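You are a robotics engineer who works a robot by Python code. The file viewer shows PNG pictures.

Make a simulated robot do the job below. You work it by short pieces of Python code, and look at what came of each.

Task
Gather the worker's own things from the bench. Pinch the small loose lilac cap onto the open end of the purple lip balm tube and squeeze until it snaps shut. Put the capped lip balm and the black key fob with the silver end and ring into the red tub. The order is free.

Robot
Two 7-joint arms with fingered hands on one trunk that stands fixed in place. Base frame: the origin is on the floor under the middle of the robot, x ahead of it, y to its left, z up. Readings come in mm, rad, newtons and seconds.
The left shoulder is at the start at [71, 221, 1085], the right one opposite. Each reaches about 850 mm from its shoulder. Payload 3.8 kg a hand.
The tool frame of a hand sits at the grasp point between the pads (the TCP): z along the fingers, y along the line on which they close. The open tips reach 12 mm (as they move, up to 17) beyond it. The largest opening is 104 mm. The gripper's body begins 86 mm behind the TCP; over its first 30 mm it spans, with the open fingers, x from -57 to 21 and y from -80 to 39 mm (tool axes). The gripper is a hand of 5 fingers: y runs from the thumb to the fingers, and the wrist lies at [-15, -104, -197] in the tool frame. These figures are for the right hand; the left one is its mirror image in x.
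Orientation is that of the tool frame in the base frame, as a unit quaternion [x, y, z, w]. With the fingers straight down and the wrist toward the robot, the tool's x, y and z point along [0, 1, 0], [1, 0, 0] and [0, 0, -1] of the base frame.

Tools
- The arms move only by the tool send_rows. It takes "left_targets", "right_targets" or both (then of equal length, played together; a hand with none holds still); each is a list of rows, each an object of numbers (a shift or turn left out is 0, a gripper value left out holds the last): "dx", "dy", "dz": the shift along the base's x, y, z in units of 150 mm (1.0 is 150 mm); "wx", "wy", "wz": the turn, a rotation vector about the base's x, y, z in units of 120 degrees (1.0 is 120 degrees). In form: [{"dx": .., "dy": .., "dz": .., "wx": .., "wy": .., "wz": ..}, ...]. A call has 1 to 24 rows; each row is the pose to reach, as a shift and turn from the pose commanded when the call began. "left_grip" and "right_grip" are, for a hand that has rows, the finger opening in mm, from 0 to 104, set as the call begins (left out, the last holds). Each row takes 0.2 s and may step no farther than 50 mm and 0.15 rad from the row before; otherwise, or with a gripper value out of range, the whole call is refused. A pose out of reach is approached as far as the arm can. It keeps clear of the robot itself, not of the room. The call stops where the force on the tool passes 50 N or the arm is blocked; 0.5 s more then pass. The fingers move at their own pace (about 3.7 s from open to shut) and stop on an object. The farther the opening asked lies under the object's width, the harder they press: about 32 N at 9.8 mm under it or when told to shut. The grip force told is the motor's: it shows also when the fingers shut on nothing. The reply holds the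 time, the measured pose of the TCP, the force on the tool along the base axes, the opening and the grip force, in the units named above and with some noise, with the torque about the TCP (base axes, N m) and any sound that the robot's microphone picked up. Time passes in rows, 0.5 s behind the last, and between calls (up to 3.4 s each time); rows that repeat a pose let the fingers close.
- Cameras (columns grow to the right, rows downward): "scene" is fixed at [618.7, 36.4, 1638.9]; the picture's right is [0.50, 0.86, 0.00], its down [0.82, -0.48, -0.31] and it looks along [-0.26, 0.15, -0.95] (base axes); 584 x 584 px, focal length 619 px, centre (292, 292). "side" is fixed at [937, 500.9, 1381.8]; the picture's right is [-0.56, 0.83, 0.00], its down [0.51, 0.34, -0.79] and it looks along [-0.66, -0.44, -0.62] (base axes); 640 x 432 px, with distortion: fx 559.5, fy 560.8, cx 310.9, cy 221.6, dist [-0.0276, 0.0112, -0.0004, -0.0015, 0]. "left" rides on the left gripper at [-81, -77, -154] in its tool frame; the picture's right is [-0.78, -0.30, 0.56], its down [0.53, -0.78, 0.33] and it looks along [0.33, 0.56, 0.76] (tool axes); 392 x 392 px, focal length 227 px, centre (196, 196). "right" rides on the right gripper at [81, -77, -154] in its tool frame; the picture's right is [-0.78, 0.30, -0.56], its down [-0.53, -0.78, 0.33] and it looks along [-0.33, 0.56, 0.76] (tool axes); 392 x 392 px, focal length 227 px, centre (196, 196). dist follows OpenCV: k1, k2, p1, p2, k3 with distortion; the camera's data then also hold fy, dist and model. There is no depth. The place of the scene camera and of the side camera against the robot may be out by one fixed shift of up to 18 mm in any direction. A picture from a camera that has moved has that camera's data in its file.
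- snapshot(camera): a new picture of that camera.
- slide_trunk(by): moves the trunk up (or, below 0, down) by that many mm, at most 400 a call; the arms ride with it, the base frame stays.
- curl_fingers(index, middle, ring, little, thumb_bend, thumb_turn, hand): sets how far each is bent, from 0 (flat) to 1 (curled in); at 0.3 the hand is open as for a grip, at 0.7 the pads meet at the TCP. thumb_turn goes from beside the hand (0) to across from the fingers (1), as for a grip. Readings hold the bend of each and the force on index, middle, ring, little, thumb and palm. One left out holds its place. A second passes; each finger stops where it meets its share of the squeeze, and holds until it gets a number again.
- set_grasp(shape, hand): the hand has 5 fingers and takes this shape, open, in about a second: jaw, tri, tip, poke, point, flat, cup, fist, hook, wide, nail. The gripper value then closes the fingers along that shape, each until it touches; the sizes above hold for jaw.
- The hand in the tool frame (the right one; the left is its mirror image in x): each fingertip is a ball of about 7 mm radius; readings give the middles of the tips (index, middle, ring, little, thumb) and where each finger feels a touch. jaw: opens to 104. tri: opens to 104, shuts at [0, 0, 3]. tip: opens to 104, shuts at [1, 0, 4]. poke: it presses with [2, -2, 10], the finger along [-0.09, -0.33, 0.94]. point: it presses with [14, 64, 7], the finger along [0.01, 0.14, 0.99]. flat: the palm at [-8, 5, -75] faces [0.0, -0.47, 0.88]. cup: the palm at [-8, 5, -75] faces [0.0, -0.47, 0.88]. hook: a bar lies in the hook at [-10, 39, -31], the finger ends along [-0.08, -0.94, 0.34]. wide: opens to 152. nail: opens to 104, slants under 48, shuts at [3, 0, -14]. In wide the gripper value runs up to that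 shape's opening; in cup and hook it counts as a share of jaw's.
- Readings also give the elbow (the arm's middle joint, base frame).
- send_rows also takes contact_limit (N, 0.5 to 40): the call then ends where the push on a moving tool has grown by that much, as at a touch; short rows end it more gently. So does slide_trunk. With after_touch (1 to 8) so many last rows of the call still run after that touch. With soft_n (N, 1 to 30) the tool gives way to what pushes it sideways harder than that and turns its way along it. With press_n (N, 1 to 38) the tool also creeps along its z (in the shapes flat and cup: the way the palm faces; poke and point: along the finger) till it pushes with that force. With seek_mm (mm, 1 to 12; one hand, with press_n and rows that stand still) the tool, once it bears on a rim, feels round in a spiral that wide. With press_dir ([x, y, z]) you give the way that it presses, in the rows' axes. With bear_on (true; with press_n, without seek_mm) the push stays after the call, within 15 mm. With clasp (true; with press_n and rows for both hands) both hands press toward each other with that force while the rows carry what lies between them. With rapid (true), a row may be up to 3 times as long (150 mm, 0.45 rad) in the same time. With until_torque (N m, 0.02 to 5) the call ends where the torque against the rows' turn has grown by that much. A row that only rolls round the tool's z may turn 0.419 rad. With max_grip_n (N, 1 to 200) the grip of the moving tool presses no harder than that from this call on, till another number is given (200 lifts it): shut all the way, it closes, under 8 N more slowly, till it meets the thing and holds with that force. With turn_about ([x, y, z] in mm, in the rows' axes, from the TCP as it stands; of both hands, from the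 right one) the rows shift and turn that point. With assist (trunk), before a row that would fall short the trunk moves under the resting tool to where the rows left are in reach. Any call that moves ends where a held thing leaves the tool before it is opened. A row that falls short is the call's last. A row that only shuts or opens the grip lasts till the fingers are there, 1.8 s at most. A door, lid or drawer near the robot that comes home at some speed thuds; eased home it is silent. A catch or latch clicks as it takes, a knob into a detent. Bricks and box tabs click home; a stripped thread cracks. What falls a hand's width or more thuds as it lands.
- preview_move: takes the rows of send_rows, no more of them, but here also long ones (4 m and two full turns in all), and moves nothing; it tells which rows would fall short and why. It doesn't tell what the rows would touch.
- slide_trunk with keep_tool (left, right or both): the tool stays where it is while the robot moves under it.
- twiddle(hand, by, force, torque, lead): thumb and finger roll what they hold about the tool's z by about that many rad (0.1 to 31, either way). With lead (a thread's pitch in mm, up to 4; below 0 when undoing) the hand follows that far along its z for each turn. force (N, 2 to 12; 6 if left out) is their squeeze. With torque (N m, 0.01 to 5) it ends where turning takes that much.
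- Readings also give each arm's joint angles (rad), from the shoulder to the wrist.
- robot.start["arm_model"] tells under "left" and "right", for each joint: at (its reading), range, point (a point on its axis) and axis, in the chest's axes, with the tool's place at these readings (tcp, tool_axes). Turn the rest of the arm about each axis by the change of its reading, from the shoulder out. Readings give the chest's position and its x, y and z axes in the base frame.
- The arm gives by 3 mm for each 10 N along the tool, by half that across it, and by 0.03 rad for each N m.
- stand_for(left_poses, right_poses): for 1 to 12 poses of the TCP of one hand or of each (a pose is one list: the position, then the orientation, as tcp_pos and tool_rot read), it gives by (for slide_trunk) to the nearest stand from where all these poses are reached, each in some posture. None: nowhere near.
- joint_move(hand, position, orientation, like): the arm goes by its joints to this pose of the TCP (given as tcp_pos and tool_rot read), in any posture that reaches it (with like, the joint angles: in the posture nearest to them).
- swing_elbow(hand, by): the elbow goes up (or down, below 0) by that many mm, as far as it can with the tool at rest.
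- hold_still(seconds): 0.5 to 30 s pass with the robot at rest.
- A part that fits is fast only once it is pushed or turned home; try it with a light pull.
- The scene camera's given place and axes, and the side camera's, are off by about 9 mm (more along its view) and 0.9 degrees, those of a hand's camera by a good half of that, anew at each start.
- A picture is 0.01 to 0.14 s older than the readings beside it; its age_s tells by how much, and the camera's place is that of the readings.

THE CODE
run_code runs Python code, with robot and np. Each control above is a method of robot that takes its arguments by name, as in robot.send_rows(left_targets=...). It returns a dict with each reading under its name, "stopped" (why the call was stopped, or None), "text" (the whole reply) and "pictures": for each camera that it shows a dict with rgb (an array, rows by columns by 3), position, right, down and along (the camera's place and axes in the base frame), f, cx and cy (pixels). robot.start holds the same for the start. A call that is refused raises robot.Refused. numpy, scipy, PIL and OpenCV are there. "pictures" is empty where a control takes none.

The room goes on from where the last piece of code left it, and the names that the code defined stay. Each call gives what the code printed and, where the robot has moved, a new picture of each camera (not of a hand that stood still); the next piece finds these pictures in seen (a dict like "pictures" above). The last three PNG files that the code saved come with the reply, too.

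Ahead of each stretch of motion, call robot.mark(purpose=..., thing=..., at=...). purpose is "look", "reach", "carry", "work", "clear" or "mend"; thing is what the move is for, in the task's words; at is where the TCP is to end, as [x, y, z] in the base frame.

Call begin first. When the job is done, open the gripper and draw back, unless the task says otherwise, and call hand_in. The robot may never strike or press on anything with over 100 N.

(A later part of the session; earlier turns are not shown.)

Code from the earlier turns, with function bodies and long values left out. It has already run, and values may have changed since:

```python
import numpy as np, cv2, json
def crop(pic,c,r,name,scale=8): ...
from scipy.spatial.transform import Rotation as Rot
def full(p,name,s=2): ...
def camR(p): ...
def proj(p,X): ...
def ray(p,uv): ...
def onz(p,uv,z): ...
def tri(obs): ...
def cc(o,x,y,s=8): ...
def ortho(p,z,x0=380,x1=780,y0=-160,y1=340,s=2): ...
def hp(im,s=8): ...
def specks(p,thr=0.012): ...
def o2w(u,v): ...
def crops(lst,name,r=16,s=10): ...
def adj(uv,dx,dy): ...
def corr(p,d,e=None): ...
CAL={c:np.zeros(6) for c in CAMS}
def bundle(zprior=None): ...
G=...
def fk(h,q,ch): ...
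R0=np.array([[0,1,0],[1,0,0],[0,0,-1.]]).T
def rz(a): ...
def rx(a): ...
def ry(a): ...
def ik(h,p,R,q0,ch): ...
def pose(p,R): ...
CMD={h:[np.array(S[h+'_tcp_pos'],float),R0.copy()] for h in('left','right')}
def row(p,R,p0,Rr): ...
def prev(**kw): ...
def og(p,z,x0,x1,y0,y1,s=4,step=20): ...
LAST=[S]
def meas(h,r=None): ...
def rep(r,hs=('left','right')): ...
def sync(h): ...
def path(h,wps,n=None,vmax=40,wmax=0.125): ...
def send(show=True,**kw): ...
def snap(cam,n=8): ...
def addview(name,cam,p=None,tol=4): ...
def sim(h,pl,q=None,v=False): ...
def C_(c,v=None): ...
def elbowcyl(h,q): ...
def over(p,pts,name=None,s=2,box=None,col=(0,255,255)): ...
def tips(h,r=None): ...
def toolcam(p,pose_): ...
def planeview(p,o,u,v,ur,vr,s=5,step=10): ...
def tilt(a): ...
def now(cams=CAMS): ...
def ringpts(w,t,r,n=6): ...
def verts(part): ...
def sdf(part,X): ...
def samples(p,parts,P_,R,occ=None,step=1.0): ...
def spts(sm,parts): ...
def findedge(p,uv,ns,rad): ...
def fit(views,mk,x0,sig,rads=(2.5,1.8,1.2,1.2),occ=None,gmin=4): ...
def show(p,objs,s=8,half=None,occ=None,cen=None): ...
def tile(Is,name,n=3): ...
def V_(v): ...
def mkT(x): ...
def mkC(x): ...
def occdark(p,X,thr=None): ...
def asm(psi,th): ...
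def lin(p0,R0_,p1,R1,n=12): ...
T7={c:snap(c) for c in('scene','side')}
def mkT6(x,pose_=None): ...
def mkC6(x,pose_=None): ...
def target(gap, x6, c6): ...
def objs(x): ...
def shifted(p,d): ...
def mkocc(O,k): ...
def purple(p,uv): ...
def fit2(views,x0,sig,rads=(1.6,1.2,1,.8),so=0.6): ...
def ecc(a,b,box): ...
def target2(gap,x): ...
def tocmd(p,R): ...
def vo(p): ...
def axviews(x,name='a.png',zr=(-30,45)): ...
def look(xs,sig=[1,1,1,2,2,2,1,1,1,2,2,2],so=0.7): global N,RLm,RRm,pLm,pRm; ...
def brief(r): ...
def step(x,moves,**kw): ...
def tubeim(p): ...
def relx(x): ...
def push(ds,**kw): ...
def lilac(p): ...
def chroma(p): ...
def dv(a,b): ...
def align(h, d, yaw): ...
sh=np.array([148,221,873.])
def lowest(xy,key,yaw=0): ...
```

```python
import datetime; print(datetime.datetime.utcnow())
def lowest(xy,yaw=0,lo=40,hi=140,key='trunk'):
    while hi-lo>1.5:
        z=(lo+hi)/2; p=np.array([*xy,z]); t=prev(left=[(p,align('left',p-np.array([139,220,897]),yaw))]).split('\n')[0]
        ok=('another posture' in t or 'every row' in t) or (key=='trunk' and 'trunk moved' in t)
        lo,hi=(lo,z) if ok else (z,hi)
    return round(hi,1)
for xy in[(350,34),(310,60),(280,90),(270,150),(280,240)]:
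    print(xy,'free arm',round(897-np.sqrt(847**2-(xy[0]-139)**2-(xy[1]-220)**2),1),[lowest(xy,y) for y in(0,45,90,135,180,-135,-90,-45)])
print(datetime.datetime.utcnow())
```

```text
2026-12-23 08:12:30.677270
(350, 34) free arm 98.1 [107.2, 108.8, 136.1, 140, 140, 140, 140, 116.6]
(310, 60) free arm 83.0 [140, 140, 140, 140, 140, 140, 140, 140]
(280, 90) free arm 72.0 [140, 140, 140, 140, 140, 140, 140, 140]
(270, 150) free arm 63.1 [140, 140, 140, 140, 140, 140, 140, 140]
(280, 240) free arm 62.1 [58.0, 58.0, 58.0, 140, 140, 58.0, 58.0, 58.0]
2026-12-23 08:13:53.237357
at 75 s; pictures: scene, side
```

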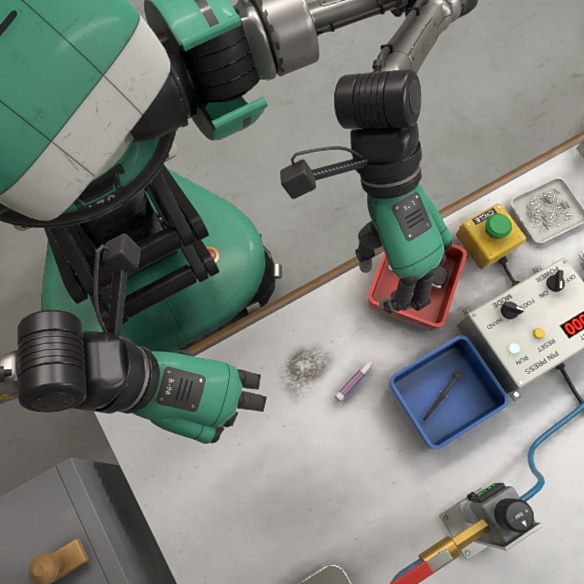

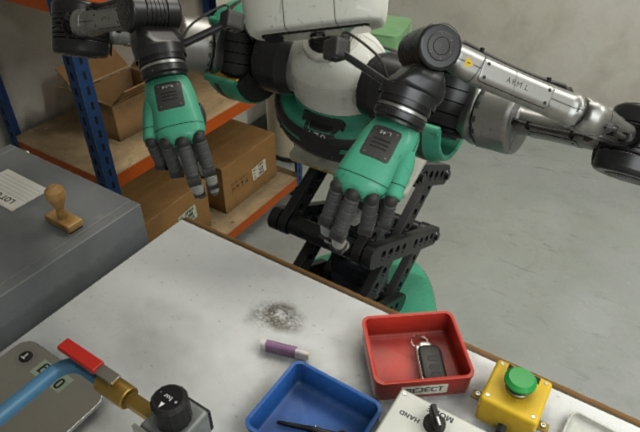

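```python
WT=np.array([15.,-104,-197]); TIPF=np.array([10.,107,-19])
def fingerR(d,yaw,tip=TIPF):
    w=tip-WT; w=w/np.linalg.norm(w); a=R0@w; d=np.array(d,float)/np.linalg.norm(d)
    v=np.cross(a,d); Rm=Rot.from_rotvec(v/np.linalg.norm(v)*np.arccos(a@d)).as_matrix()
    return Rot.from_rotvec(d*np.radians(yaw)).as_matrix()@Rm@R0
q=np.array(LAST[0]['left_joint angles']); ch=(LAST[0]['chest position'],LAST[0]['chest axes']); p_,R_,J=fk('left',q,ch); print('wrist in tool',R_.T@(J[5]-p_),'shoulder',J[1],p_-meas('left')[0])
S50=np.array([139,220,897.]); cap50=np.array([350-8,34,12+25.]); d0=cap50-S50; print(np.linalg.norm(d0)); d0/=np.linalg.norm(d0)
for off in[(0,0),(10,0),(20,0),(30,0),(10,10),(20,20),(0,20),(0,35),(40,20)]:
    out=[]
    for rad in(622.5,619,612):
        W=d0*623+[*off,0]; W=S50+W/np.linalg.norm(W)*rad; row_=''
        for y in(-30,0,30,60):
            R=fingerR(cap50-W,y); t=prev(left=[(W-R@WT,R)]).split('\n')[0]; row_+='Y' if 'trunk moved' in t else '.'
        out.append((row_,round(float(np.linalg.norm(cap50-W)),1)))
    print(off,out)
```

```text
wrist in tool [  15.005 -104.442 -197.308] shoulder [117.484 220.396 959.999] [0.883 0.119 0.556]
902.9977851578597
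(0, 0) [('....', 280.5), ('....', 284.0), ('....', 291.0)]
(10, 0) [('....', 280.7), ('....', 284.2), ('....', 291.2)]
(20, 0) [('....', 281.5), ('....', 284.9), ('....', 291.9)]
(30, 0) [('....', 282.6), ('....', 286.1), ('....', 293.0)]
(10, 10) [('....', 281.0), ('....', 284.5), ('....', 291.5)]
(20, 20) [('....', 282.5), ('....', 286.0), ('....', 292.9)]
(0, 20) [('....', 281.5), ('....', 285.0), ('....', 291.9)]
(0, 35) [('....', 283.6), ('....', 287.0), ('....', 293.9)]
(40, 20) [('...Y', 285.5), ('...Y', 288.9), ('...Y', 295.7)]
at 75 s; pictures: scene, side
```

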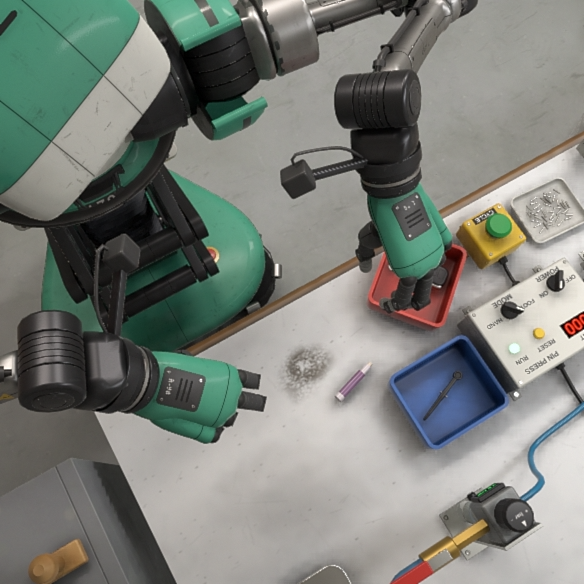

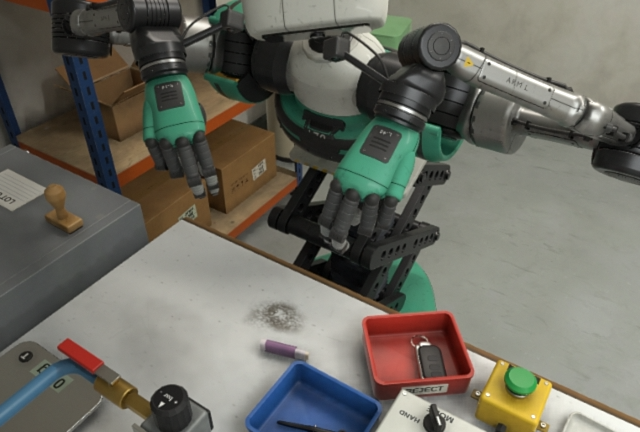

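```python
ys=list(range(-180,180,30)); print(ys)
for off in[(0,0),(15,0),(30,0),(20,20),(45,0),(40,20),(30,40),(60,20),(80,30)]:
    out=[]
    for rad in(622,):
        W=d0*623+[*off,0]; W=S50+W/np.linalg.norm(W)*rad; row_=''
        for y in ys:
            R=fingerR(cap50-W,y); t=prev(left=[(W-R@WT,R)]).split('\n')[0]; row_+='Y' if 'trunk moved' in t else '.'
        out.append((row_,round(float(np.linalg.norm(cap50-W)),1),W.round()))
    print(off,out)
R=fingerR(d0,0); print('camera from wrist',R@(np.array([-81,-77,-154])-WT), 'y',R[:,1])
N=now(); over(N['side'],[],'a.png',5,(240,120,460,330)); over(T7['scene'],[],'b.png',4,(20,130,290,400)); over(T7['side'],[],'c.png',5,(240,120,460,330));
```

```text
[-180, -150, -120, -90, -60, -30, 0, 30, 60, 90, 120, 150]
(0, 0) [('............', 281.0, array([279.,  92., 305.]))]
(15, 0) [('............', 281.5, array([293.,  93., 308.]))]
(30, 0) [('YY.......YYY', 283.1, array([307.,  93., 312.]))]
(20, 20) [('Y.........YY', 283.0, array([299., 112., 306.]))]
(45, 0) [('YYY.....YYYY', 285.7, array([320.,  94., 315.]))]
(40, 20) [('YYY.....YYYY', 285.9, array([317., 113., 311.]))]
(30, 40) [('YY......YYYY', 287.4, array([309., 132., 305.]))]
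(60, 20) [('YYYY....YYYY', 290.5, array([335., 114., 316.]))]
(80, 30) [('YYYY....YYYY', 298.0, array([353., 125., 321.]))]
camera from wrist [ -15.079 -102.     -34.098] y [ 0.797 -0.191 -0.573]
at 75 s; pictures: scene, side, a.png, b.png, c.png
```

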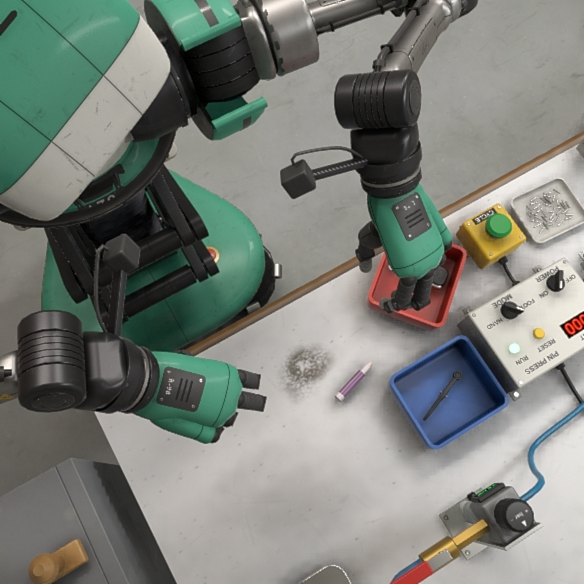

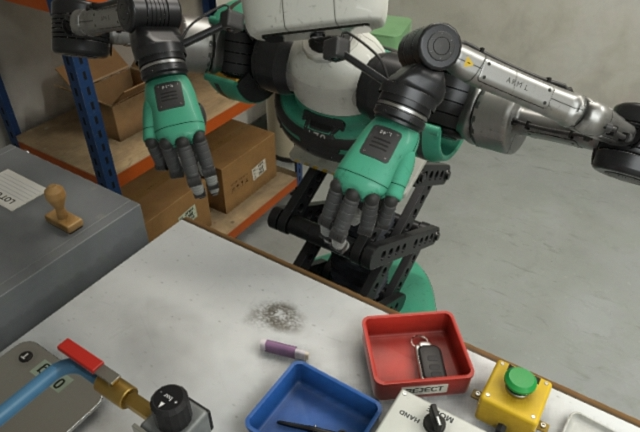

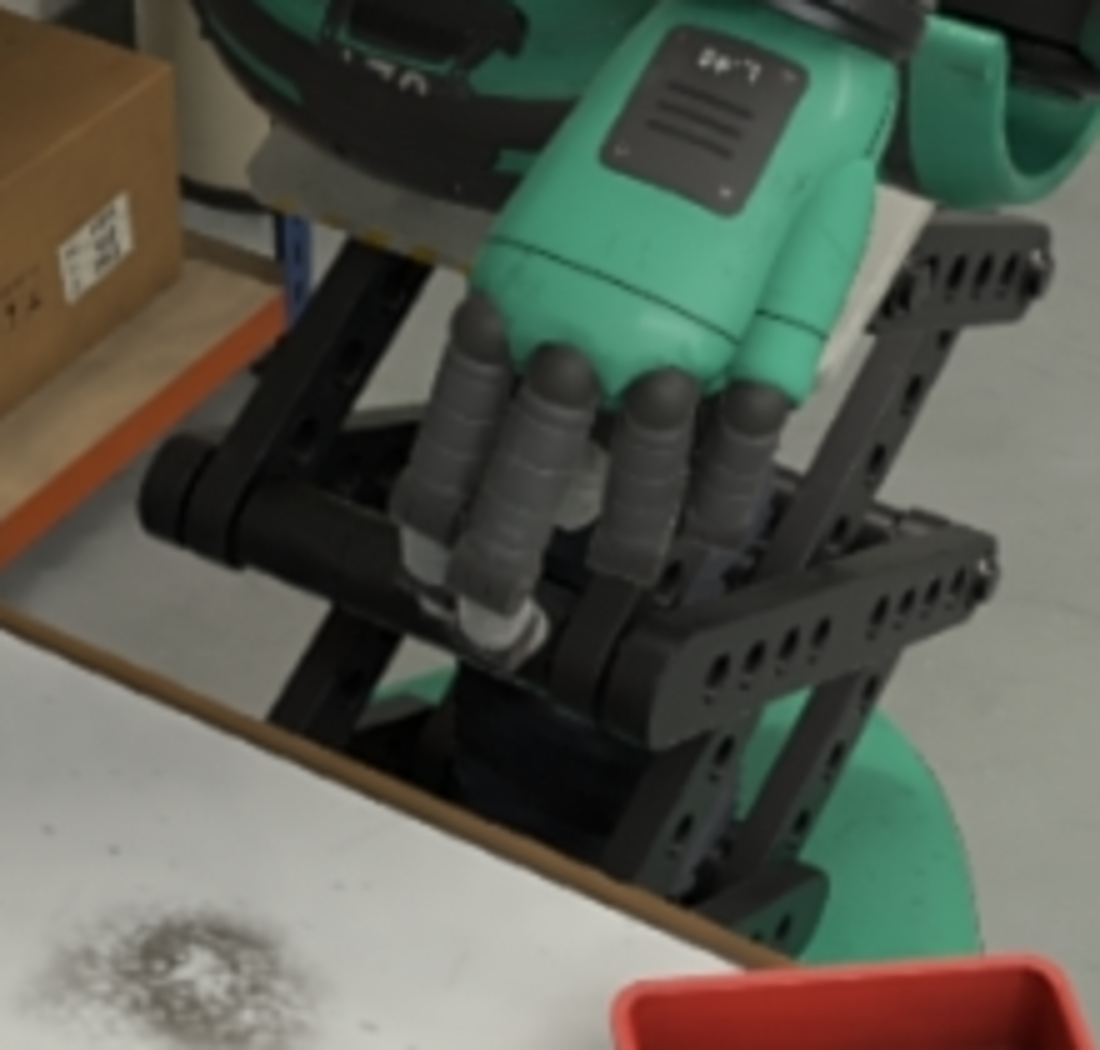

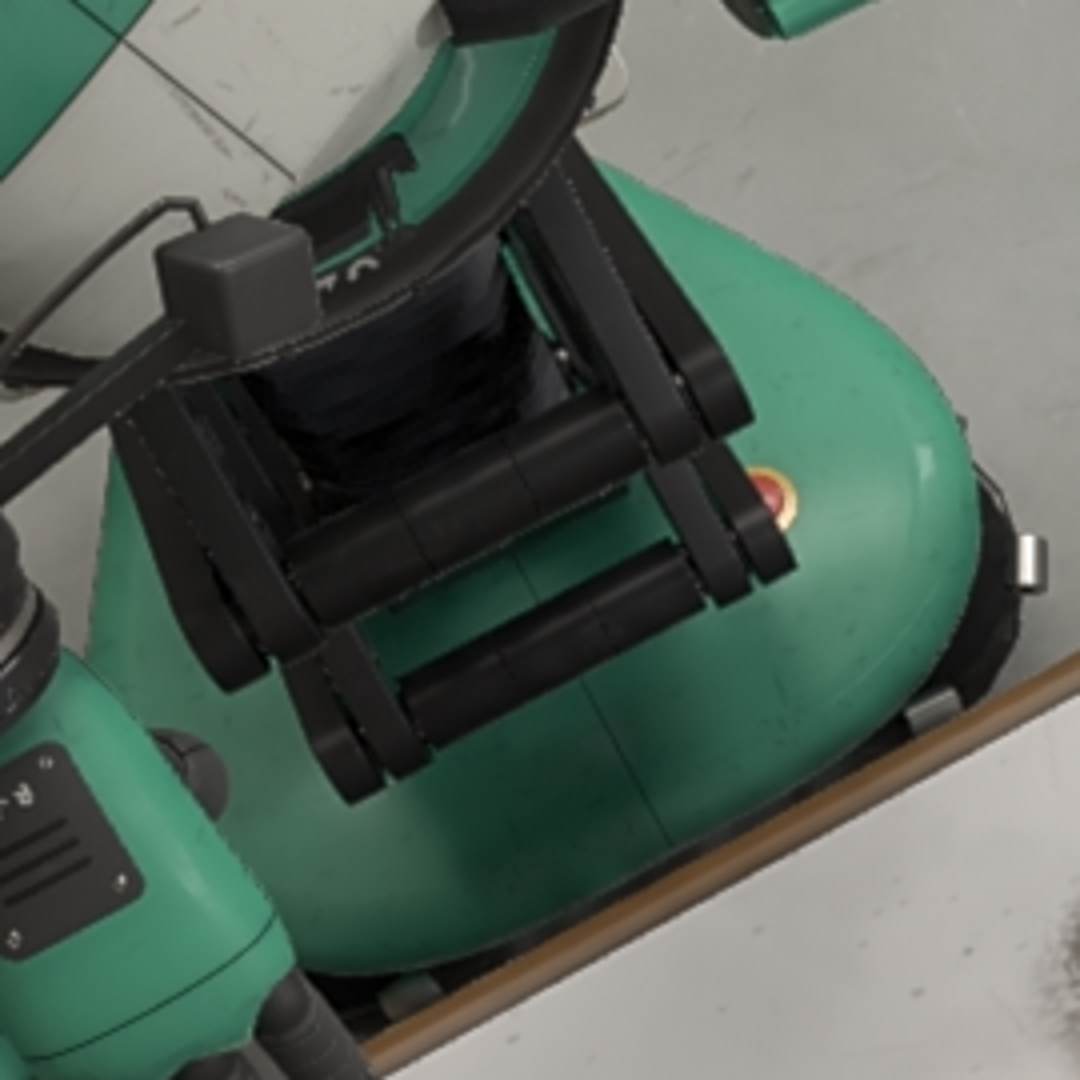

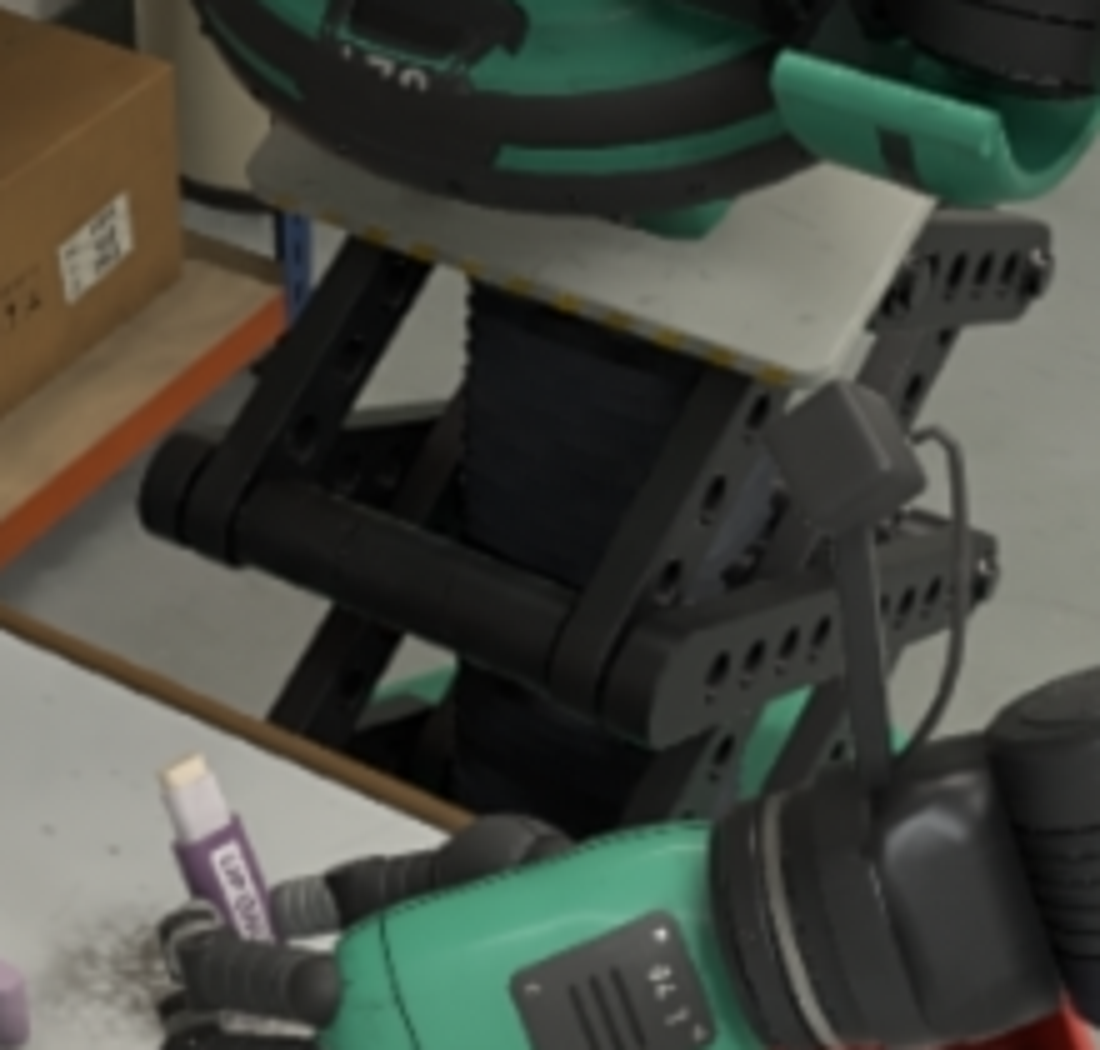

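```python
robot.mark(purpose='mend',thing='lilac cap',at=[350.,34.,80.])
r=robot.slide_trunk(by=-69); rep(r); print(r['chest axes'],r['trunk travel left (down, up)'])
```

```text
t 76.5 stopped None
left
   tcp_pos=[477.7, 235.1, 884.0]
   tool_rot=[0.673, 0.736, -0.048, 0.052]
   contact_force=[-0.5, -0.2, 0.1]
   ft_torque=[-0.02, 0.01, 0.01]
   grip_width=34.8
   gripper_force=0.1
   finger forces=[0.0, 0.0, 0.1, 0.1, 0.1, 0.1]
   bend=[0.57, 0.57, 0.95, 0.96, 0.56, 1.0]
   fingertips=[[-9.3, 23.5, 4.3], [9.5, 23.9, 3.8], [25.3, -7.2, -56.6], [37.1, -7.6, -62.0], [0.3, -25.1, 3.4]]
   joint angles=[1.908, 1.304, -0.557, 2.318, 1.574, -1.789, 1.065]
   elbow=[248.9, 500.4, 872.6]
right
   tcp_pos=[488.8, 19.7, 883.3]
   tool_rot=[0.381, 0.922, 0.028, -0.064]
   contact_force=[-0.2, 0.9, -0.4]
   ft_torque=[-0.02, -0.05, 0.02]
   grip_width=35.5
   gripper_force=0.0
   finger forces=[0.1, 0.1, 0.0, 0.0, 0.0, 0.0]
   bend=[0.57, 0.57, 0.95, 0.96, 0.56, 1.0]
   fingertips=[[9.0, 23.4, 3.9], [-8.8, 23.5, 4.8], [-24.9, -7.8, -55.4], [-35.6, -8.0, -62.1], [0.5, -24.6, 3.1]]
   joint angles=[2.016, 0.475, -0.813, 2.009, 1.464, -1.677, 0.707]
   elbow=[424.9, -338.4, 866.7]
{} [118.0, -0.8, 889.3]
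[[0.8591, 0.0001, -0.5119], [0.0, 1.0, 0.0001], [0.5119, -0.0001, 0.8591]] [0.0, 456.0]
at 77 s; pictures: scene, right, left, side
```

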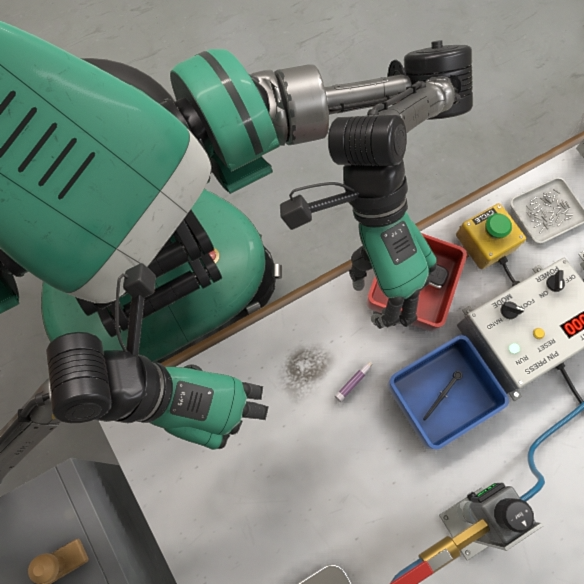

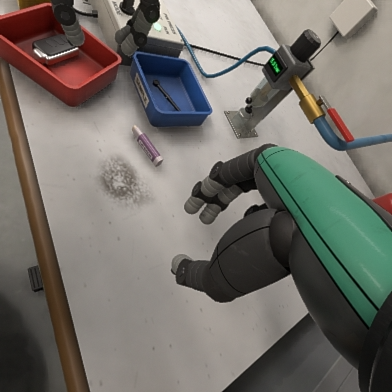

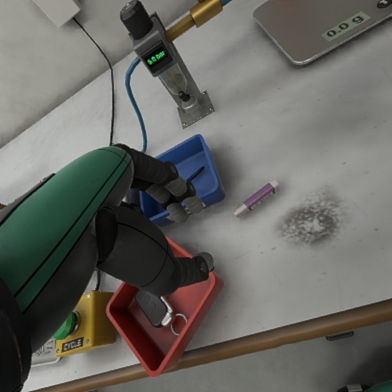

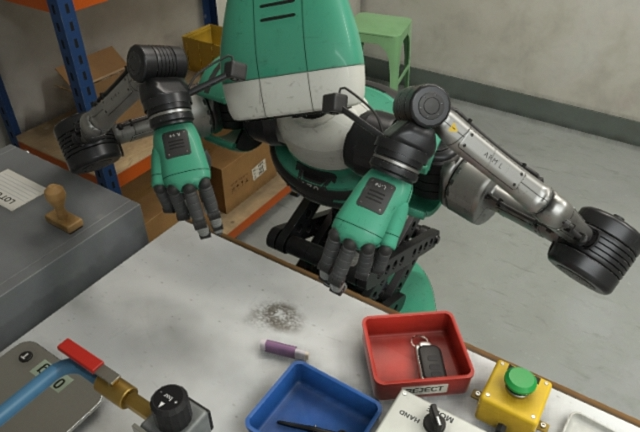

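```python
E=elbowcyl('right',np.array(LAST[0]['right_joint angles'])); print(E[E[:,2].argmin()],tri([(C_(c),uv) for c,uv in G['cab'].items()])[0],E[E[:,0]>445][:,2].min())
r=robot.set_grasp(shape='flat',hand='left'); rep(r,['left']); sync('left'); sync('right')
WT=np.array([15.,-104.4,-197.3])
print(np.linalg.norm(np.array(r['left_fingertips'])-WT,axis=1))
ch=(LAST[0]['chest position'],LAST[0]['chest axes']); SH=fk('left',np.array(r['left_joint angles']),ch)[2][1]; print(SH)
```

```text
[ 423.827 -337.486  803.05 ] [ 449.47  -192.287  798.305] 809.1187584408455
t 77.4 stopped None
left
   tcp_pos=[481.4, 236.5, 881.6]
   tool_rot=[0.673, 0.736, -0.048, 0.052]
   contact_force=[0.4, 0.1, -0.6]
   ft_torque=[0.03, -0.04, -0.01]
   grip_width=96.1
   gripper_force=0.0
   finger forces=[0.1, 0.1, 0.1, 0.0, 0.0, 0.0]
   bend=[0.02, 0.05, 0.04, 0.17, 0.33, 0.08]
   fingertips=[[-11.4, 95.2, -22.5], [9.9, 99.4, -12.2], [32.7, 92.4, -18.8], [56.3, 64.9, -27.4], [-45.0, 54.7, -46.2]]
   joint angles=[1.906, 1.306, -0.56, 2.316, 1.573, -1.784, 1.063]
   elbow=[248.7, 497.8, 875.0]
{} [118.5, 1.2, 889.3]
[266.631 275.359 266.281 243.381 227.473]
[152.68  222.2   869.075]
at 77 s; pictures: scene, left, side
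```

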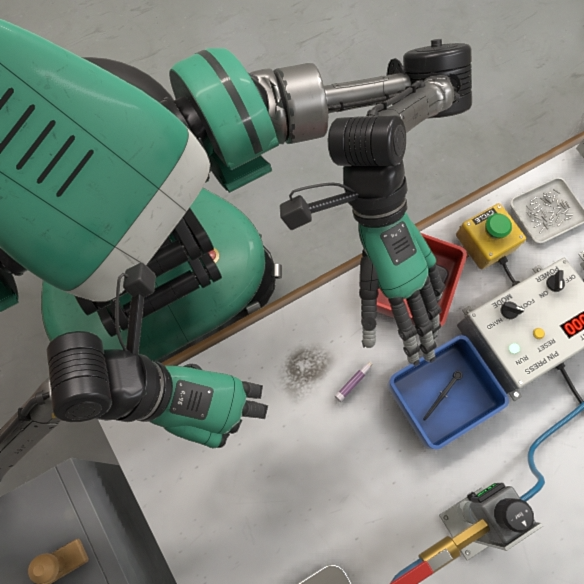

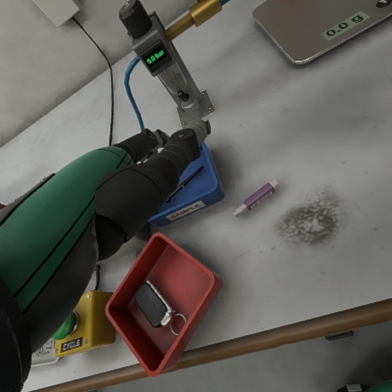

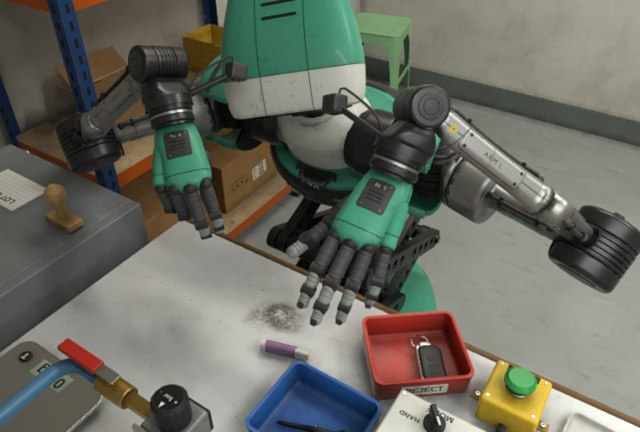

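```python
t=robot.preview_move(left_targets=[dict(dx=0.)]); print(t['text']); 
TIPF=np.array([9.9,101,-14.]); CAP=np.array([350,34,12.]); SH=np.array([152.3,221,869.])
d0=CAP-SH; print(np.linalg.norm(d0)); d0/=np.linalg.norm(d0)
def feas(p,R):
    t=prev(left=[(p,R)]).split('\n')[0]; return ('another posture' in t or 'every row' in t)
print(ys)
for off in[(0,0),(15,0),(10,15),(30,0),(20,20),(45,0),(40,20),(60,20)]:
    W=d0*623+[*off,0]; W=SH+W/np.linalg.norm(W)*622.5; row_=''
    for y in ys:
        R=fingerR(CAP-W,y,TIPF); row_+='Y' if feas(W-R@WT,R) else '.'
    print(off,row_,round(float(np.linalg.norm(CAP-W)),1),W.round())
```

```text
every row is in reach
left fingertips at the last pose, as now bent (base frame): [[575.0, 235.0, 906.0], [578.0, 256.0, 894.0], [569.0, 279.0, 897.0], [540.0, 300.0, 901.0], [538.0, 202.0, 934.0]]
899.1681099772167
[-180, -150, -120, -90, -60, -30, 0, 30, 60, 90, 120, 150]
(0, 0) ............ 276.7 [289.  92. 276.]
(15, 0) ............ 277.2 [303.  92. 279.]
(10, 15) ............ 277.5 [299. 106. 275.]
(30, 0) YYY......YYY 278.8 [317.  93. 283.]
(20, 20) ............ 278.7 [309. 112. 277.]
(45, 0) YYYYYYYYYYYY 281.5 [331.  94. 286.]
(40, 20) YYYYYYYYYYYY 281.7 [327. 113. 282.]
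(60, 20) YYYYYYYYYYYY 286.3 [345. 114. 287.]
at 77 s; pictures: scene, side
```

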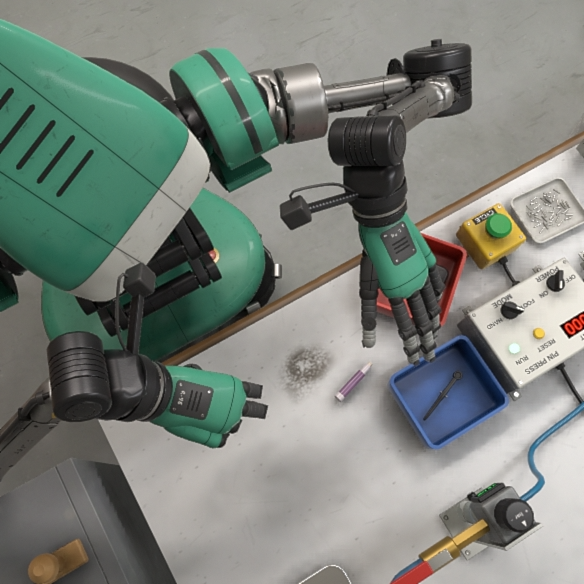

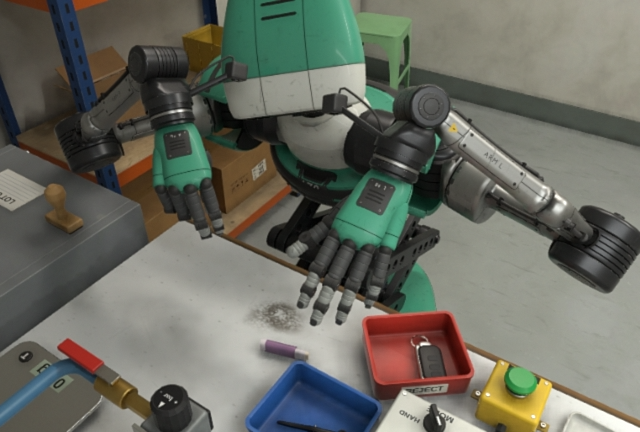

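```python
r=robot.curl_fingers(hand='left',index=0.08,middle=0.08,ring=0.08,little=0.9,thumb_bend=0.6,thumb_turn=1.0); rep(r,['left'])
print(np.linalg.norm(np.array(r['left_fingertips'])-WT,axis=1))
p=corr(snap('left'),CAL['left']); over(p,tips('left'),'a.png',6,(90,100,230,280))
print(robot.preview_move(left_targets=[dict(dx=0.)])['text'],tips('left'))
```

```text
t 78.7 stopped None
left
   tcp_pos=[481.4, 236.5, 881.4]
   tool_rot=[0.673, 0.736, -0.048, 0.052]
   contact_force=[-0.5, -0.8, -0.2]
   ft_torque=[-0.01, 0.01, 0.0]
   grip_width=69.2
   gripper_force=0.0
   finger forces=[0.1, 0.0, 0.0, 0.0, 0.0, 0.0]
   bend=[0.08, 0.08, 0.08, 0.47, 0.84, 0.25]
   fingertips=[[-9.7, 87.2, -15.9], [11.1, 95.3, -9.4], [31.5, 89.3, -15.3], [58.9, 35.3, -14.2], [-64.9, 27.4, -34.6]]
   joint angles=[1.906, 1.306, -0.56, 2.318, 1.573, -1.784, 1.063]
   elbow=[248.7, 497.8, 875.0]
{'left_mean force': [-0.26, -0.13, -0.14], 'right_mean force': [-0.04, 0.1, -0.14]} [118.5, 1.2, 889.3]
[265.003 274.229 266.3   234.454 224.113]
every row is in reach
left fingertips at the last pose, as now bent (base frame): [[568.0, 235.0, 899.0], [573.0, 256.0, 891.0], [565.0, 276.0, 893.0], [510.0, 299.0, 887.0], [510.0, 179.0, 926.0]] [[568.92  236.951 898.452]
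 [575.227 257.268 889.075]
 [567.377 277.678 892.039]
 [511.183 299.724 887.117]
 [514.015 179.819 924.799]]
at 79 s; pictures: scene, left, side, a.png
```

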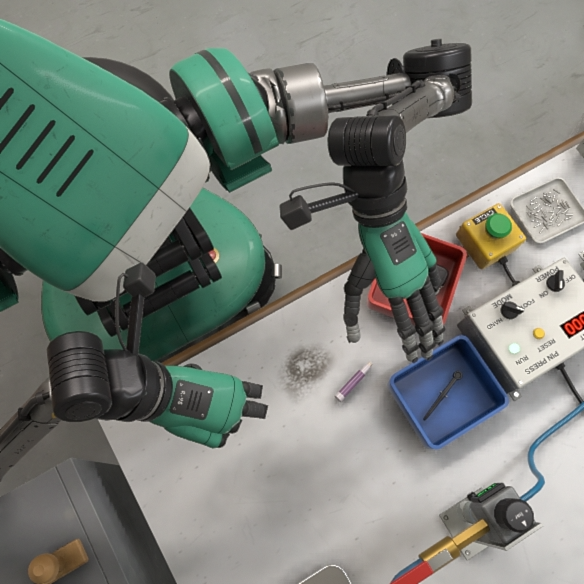

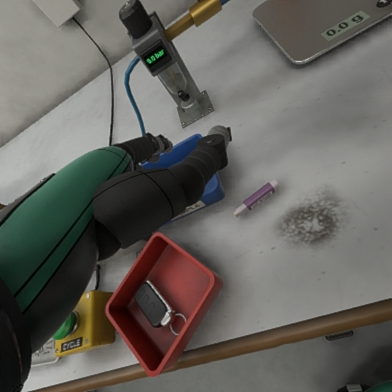

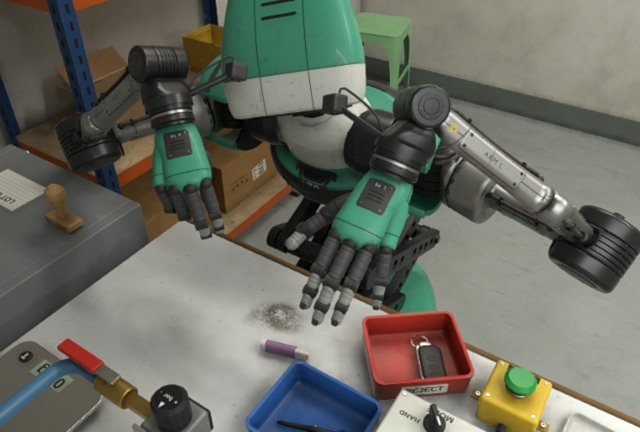

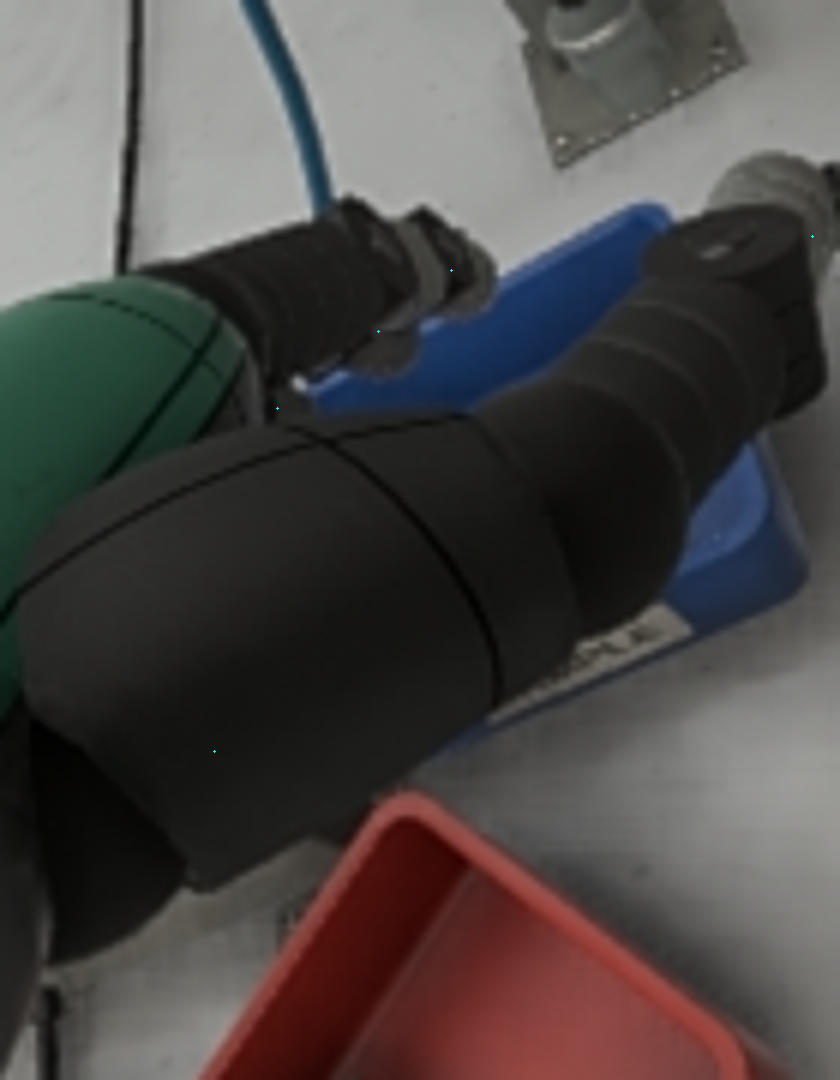

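```python
TIPF=np.array([10.5,101,-14.])
def fp(tip,d,yaw):
    R=fingerR(d,yaw,TIPF); return np.array(tip,float)-R@TIPF,R
def simv(h,pl,q=None):
    q=np.array(LAST[0][h+'_joint angles']) if q is None else q; ch=(LAST[0]['chest position'],LAST[0]['chest axes'])
    for i,(p,R) in enumerate(pl):
        q,e=ik(h,np.array(p,float),R,q,ch); J=fk(h,q,ch)[2]
        if i%2==1 or i==len(pl)-1: print(np.round(q,2),round(e,1),'E',J[3].round(),'W',J[5].round(),'tip',(p+R@TIPF).round(),'cam',(p+R@[-81,-77,-154]).round())
    return q
wp=[fp([470,360,880],[.6,0,-.8],-5),fp([345,440,830],[.45,0,-.89],-15),fp([315,460,620],[.35,-.05,-.93],-40)]
pl1=path('left',wp,vmax=32); print(len(pl1),prev(left=pl1).split('\n')[0]); q=simv('left',pl1)
save=CMD['left']; CMD['left']=list(pl1[-1])
wp=[fp([315,400,380],[.25,-.15,-.95],-75),fp([320,280,180],[.15,-.22,-.96],-115),fp([345,120,110],[.12,-.22,-.96],-135)]
pl2=path('left',wp,vmax=34); CMD['left']=save; print(len(pl2),prev(left=pl1[1::2]+pl2[1::2]).split('\n')[0]); q=simv('left',pl2,q)
```

```text
19 every row is in reach
[ 1.9   1.39 -0.53  2.31  1.65 -1.78  1.01] 0.0 E [223. 507. 880.] W [ 363.  287. 1081.] tip [564. 277. 893.] cam [ 398.  189. 1049.]
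[ 1.91  1.61 -0.51  2.31  1.83 -1.76  0.86] 0.0 E [160. 515. 894.] W [ 340.  321. 1091.] tip [526. 315. 889.] cam [ 371.  224. 1054.]
[ 1.97  1.82 -0.56  2.3   1.97 -1.78  0.69] 0.0 E [ 99. 509. 902.] W [ 312.  353. 1099.] tip [482. 352. 882.] cam [ 339.  257. 1056.]
[ 2.09  2.05 -0.66  2.3   2.09 -1.83  0.54] 0.0 E [ 34. 489. 895.] W [ 273.  391. 1099.] tip [425. 392. 870.] cam [ 300.  295. 1056.]
[ 2.2   2.27 -0.78  2.3   2.14 -1.91  0.4 ] 0.0 E [-21. 458. 874.] W [ 228.  429. 1087.] tip [364. 429. 847.] cam [ 259.  333. 1046.]
[ 2.22  2.37 -0.87  2.32  2.13 -1.91  0.4 ] 0.0 E [-42. 441. 867.] W [ 220.  444. 1065.] tip [341. 443. 818.] cam [ 256.  349. 1027.]
[ 2.24  2.49 -1.04  2.39  2.06 -1.83  0.43] 0.0 E [-64. 419. 855.] W [ 219.  455. 1019.] tip [331. 451. 767.] cam [265. 363. 985.]
[ 2.51  2.57 -1.38  2.46  1.83 -1.89  0.5 ] 0.0 E [-61. 406. 785.] W [218. 466. 949.] tip [322. 457. 695.] cam [273. 377. 920.]
[ 2.37  2.57 -1.57  2.44  1.72 -1.72  0.52] 16.6 E [-68. 406. 809.] W [242. 477. 893.] tip [316. 460. 633.] cam [279. 387. 863.]
[ 2.21  2.57 -1.57  2.43  1.75 -1.57  0.51] 18.0 E [-75. 406. 845.] W [244. 479. 879.] tip [315. 460. 620.] cam [280. 389. 851.]
22 every row is in reach
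[ 1.86  2.57 -1.57  2.43  1.83 -1.22  0.5 ] 14.5 E [-69. 406. 926.] W [242. 478. 846.] tip [315. 456. 590.] cam [289. 390. 824.]
[ 1.51  2.5  -1.66  2.45  1.88 -0.78  0.57] 0.0 E [-27. 421. 989.] W [229. 467. 787.] tip [314. 445. 526.] cam [305. 393. 765.]
[ 1.46  2.28 -1.81  2.37  1.75 -0.59  0.82] 0.0 E [ 15. 463. 966.] W [237. 458. 722.] tip [314. 428. 460.] cam [322. 394. 701.]
[ 1.43  2.04 -1.93  2.26  1.65 -0.42  1.07] 0.0 E [ 63. 495. 929.] W [244. 445. 658.] tip [315. 406. 395.] cam [337. 392. 638.]
[ 1.41  1.79 -2.03  2.13  1.49 -0.26  1.47] 0.0 E [116. 513. 883.] W [252. 425. 596.] tip [314. 381. 332.] cam [351. 388. 573.]
[ 1.3   1.52 -2.04  1.96  1.04 -0.11  2.19] 0.0 E [172. 512. 830.] W [261. 400. 534.] tip [315. 351. 268.] cam [364. 379. 506.]
[ 0.88  1.3  -1.63  1.79  0.73 -0.12  2.69] 0.0 E [186. 496. 769.] W [271. 369. 478.] tip [318. 313. 212.] cam [375. 365. 444.]
[ 0.72  1.11 -1.44  1.65  0.67 -0.17  2.87] 0.0 E [185. 471. 717.] W [282. 328. 436.] tip [322. 268. 171.] cam [382. 339. 396.]
[ 0.62  0.91 -1.28  1.54  0.57 -0.27  3.  ] 0.0 E [178. 434. 668.] W [294. 273. 405.] tip [331. 212. 139.] cam [390. 296. 361.]
[ 0.52  0.67 -1.09  1.42  0.52 -0.39  3.  ] 0.0 E [161. 384. 624.] W [306. 211. 384.] tip [340. 151. 117.] cam [398. 245. 335.]
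[ 0.48  0.56 -1.    1.36  0.47 -0.44  3.  ] 0.0 E [154. 355. 607.] W [312. 181. 376.] tip [345. 120. 110.] cam [401. 219. 326.]
at 79 s; pictures: scene, side
```

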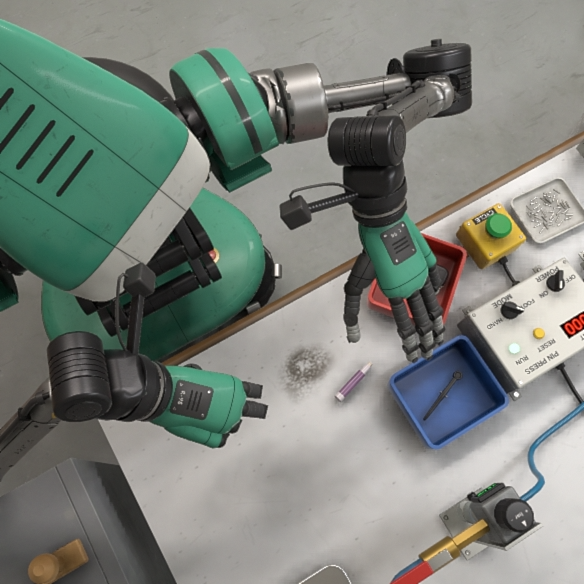

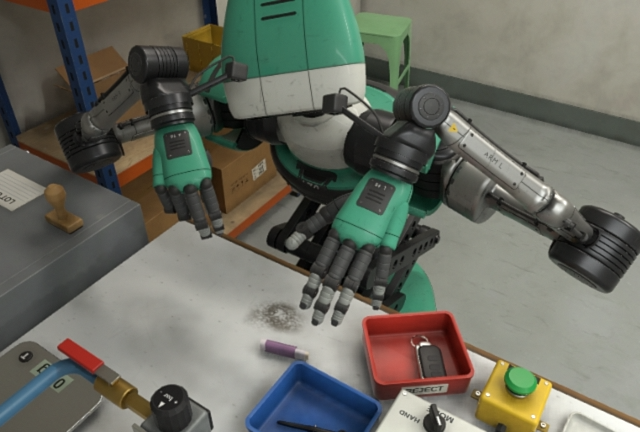

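```python
wp=[fp([470,400,885],[.6,0,-.8],0),fp([340,550,830],[.42,.05,-.9],5),fp([300,600,620],[.25,.05,-.96],25)]
pl1=path('left',wp,vmax=36); print(len(pl1),prev(left=pl1).split('\n')[0]); q=simv('left',pl1)
save=CMD['left']; CMD['left']=list(pl1[-1])
wp=[fp([295,540,380],[.12,.05,-.98],70),fp([310,370,190],[.05,-.02,-.99],115),fp([335,170,120],[.05,-.12,-.98],135)]
pl2=path('left',wp,vmax=36); CMD['left']=save; print(len(pl2),prev(left=pl1[1::2]+pl2[1::2]).split('\n')[0]); q=simv('left',pl2,q)
W=d0*623+[32,0,0]; W=SH+W/np.linalg.norm(W)*621; R=fingerR(CAP-W,135,TIPF)
pl3=lin(*pl2[-1],W-R@WT,R,10); q=simv('left',pl3,q); print(prev(left=pl1[2::3]+pl2[2::3]+pl3[1::2]).split('\n')[0])
```

```text
20 every row is in reach
[ 1.89  1.4  -0.52  2.3   1.66 -1.78  0.98] 0.0 E [220. 508. 881.] W [ 363.  291. 1083.] tip [564. 280. 895.] cam [ 397.  193. 1050.]
[ 1.91  1.66 -0.52  2.28  1.83 -1.74  0.76] 0.0 E [148. 514. 896.] W [ 340.  336. 1095.] tip [528. 328. 893.] cam [ 369.  238. 1055.]
[ 1.98  1.87 -0.6   2.23  1.95 -1.76  0.5 ] 0.0 E [ 85. 506. 902.] W [ 315.  382. 1103.] tip [487. 380. 888.] cam [ 337.  286. 1056.]
[ 2.06  2.04 -0.69  2.17  1.99 -1.83  0.26] 0.0 E [ 38. 491. 898.] W [ 286.  430. 1106.] tip [442. 433. 879.] cam [ 302.  336. 1055.]
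[ 2.12  2.2  -0.79  2.1   1.96 -1.9  -0.  ] 0.0 E [ -2. 471. 888.] W [ 250.  482. 1100.] tip [390. 489. 862.] cam [ 261.  389. 1044.]
[ 2.14  2.3  -0.88  2.03  1.88 -1.93 -0.23] 0.0 E [-24. 456. 883.] W [ 226.  525. 1085.] tip [348. 538. 839.] cam [ 232.  434. 1027.]
[ 2.14  2.34 -0.99  1.99  1.79 -1.91 -0.43] 0.0 E [-34. 449. 879.] W [ 222.  553. 1058.] tip [329. 566. 804.] cam [217. 464. 996.]
[ 2.17  2.41 -1.19  2.02  1.67 -1.79 -0.63] 0.0 E [-47. 437. 869.] W [222. 574. 999.] tip [313. 585. 740.] cam [203. 488. 935.]
[ 2.17  2.46 -1.42  2.05  1.54 -1.62 -0.78] 0.0 E [-56. 428. 861.] W [227. 584. 925.] tip [303. 597. 660.] cam [196. 504. 859.]
[ 2.17  2.47 -1.53  2.05  1.46 -1.53 -0.82] 0.0 E [-57. 428. 858.] W [231. 586. 886.] tip [300. 600. 620.] cam [194. 508. 820.]
23 every row is in reach
[ 2.17  2.47 -1.63  2.08  1.4  -1.44 -0.89] 0.0 E [-57. 427. 855.] W [235. 580. 853.] tip [300. 592. 586.] cam [190. 507. 786.]
[ 2.15  2.43 -1.85  2.09  1.26 -1.26 -1.01] 0.0 E [-50. 434. 852.] W [245. 563. 784.] tip [299. 574. 514.] cam [182. 505. 717.]
[ 2.15  2.34 -2.07  2.06  1.09 -1.07 -1.1 ] 0.0 E [-31. 450. 848.] W [254. 544. 713.] tip [298. 555. 441.] cam [176. 506. 648.]
[ 2.17  2.2  -2.3   1.98  0.93 -0.91 -1.13] 0.0 E [ -0. 471. 840.] W [262. 525. 648.] tip [295. 539. 375.] cam [174. 509. 586.]
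[ 2.25  2.04 -2.57  1.9   0.79 -0.75 -1.11] 0.0 E [ 41. 490. 828.] W [268. 499. 589.] tip [298. 506. 316.] cam [178. 503. 529.]
[ 1.88  1.54 -2.57  1.82  0.47 -0.51 -0.53] 0.0 E [171. 514. 839.] W [279. 455. 534.] tip [304. 456. 260.] cam [191. 479. 475.]
[ 1.66  1.25 -2.49  1.74  0.25 -0.53 -0.3 ] 0.0 E [241. 494. 801.] W [291. 405. 487.] tip [309. 401. 212.] cam [208. 447. 430.]
[ 1.56  1.05 -2.45  1.67  0.18 -0.56 -0.27] 0.0 E [278. 466. 764.] W [299. 359. 454.] tip [314. 350. 179.] cam [225. 415. 397.]
[ 1.48  0.87 -2.41  1.59  0.16 -0.59 -0.26] 0.0 E [303. 433. 732.] W [307. 310. 426.] tip [322. 292. 152.] cam [241. 373. 368.]
[ 1.43  0.7  -2.39  1.51  0.17 -0.61 -0.28] 0.0 E [323. 394. 703.] W [315. 255. 405.] tip [330. 229. 131.] cam [257. 324. 344.]
[ 1.41  0.57 -2.38  1.45  0.21 -0.63 -0.32] 0.0 E [335. 363. 687.] W [320. 212. 394.] tip [334. 180. 121.] cam [269. 285. 332.]
[ 1.41  0.55 -2.38  1.44  0.21 -0.63 -0.33] 0.0 E [337. 356. 684.] W [321. 203. 393.] tip [335. 170. 120.] cam [271. 277. 330.]
[ 1.34  0.45 -2.35  1.32  0.2  -0.61 -0.31] 0.0 E [332. 331. 664.] W [321. 181. 371.] tip [338. 143.  99.] cam [272. 254. 307.]
[ 1.27  0.36 -2.33  1.18  0.2  -0.57 -0.3 ] 0.0 E [324. 304. 646.] W [320. 159. 350.] tip [341. 116.  79.] cam [273. 231. 283.]
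[ 1.19  0.25 -2.31  1.    0.2  -0.51 -0.29] 0.0 E [311. 274. 628.] W [320. 137. 328.] tip [344.  89.  58.] cam [274. 209. 260.]
[ 1.1   0.13 -2.3   0.78  0.21 -0.43 -0.3 ] 0.0 E [292. 238. 611.] W [319. 115. 306.] tip [347.  62.  38.] cam [275. 186. 236.]
[ 0.94 -0.08 -2.31  0.34  0.31 -0.25 -0.4 ] 0.0 E [247. 178. 595.] W [319.  93. 284.] tip [349.  35.  17.] cam [276. 163. 212.]
every row is in reach
at 79 s; pictures: scene, side
```

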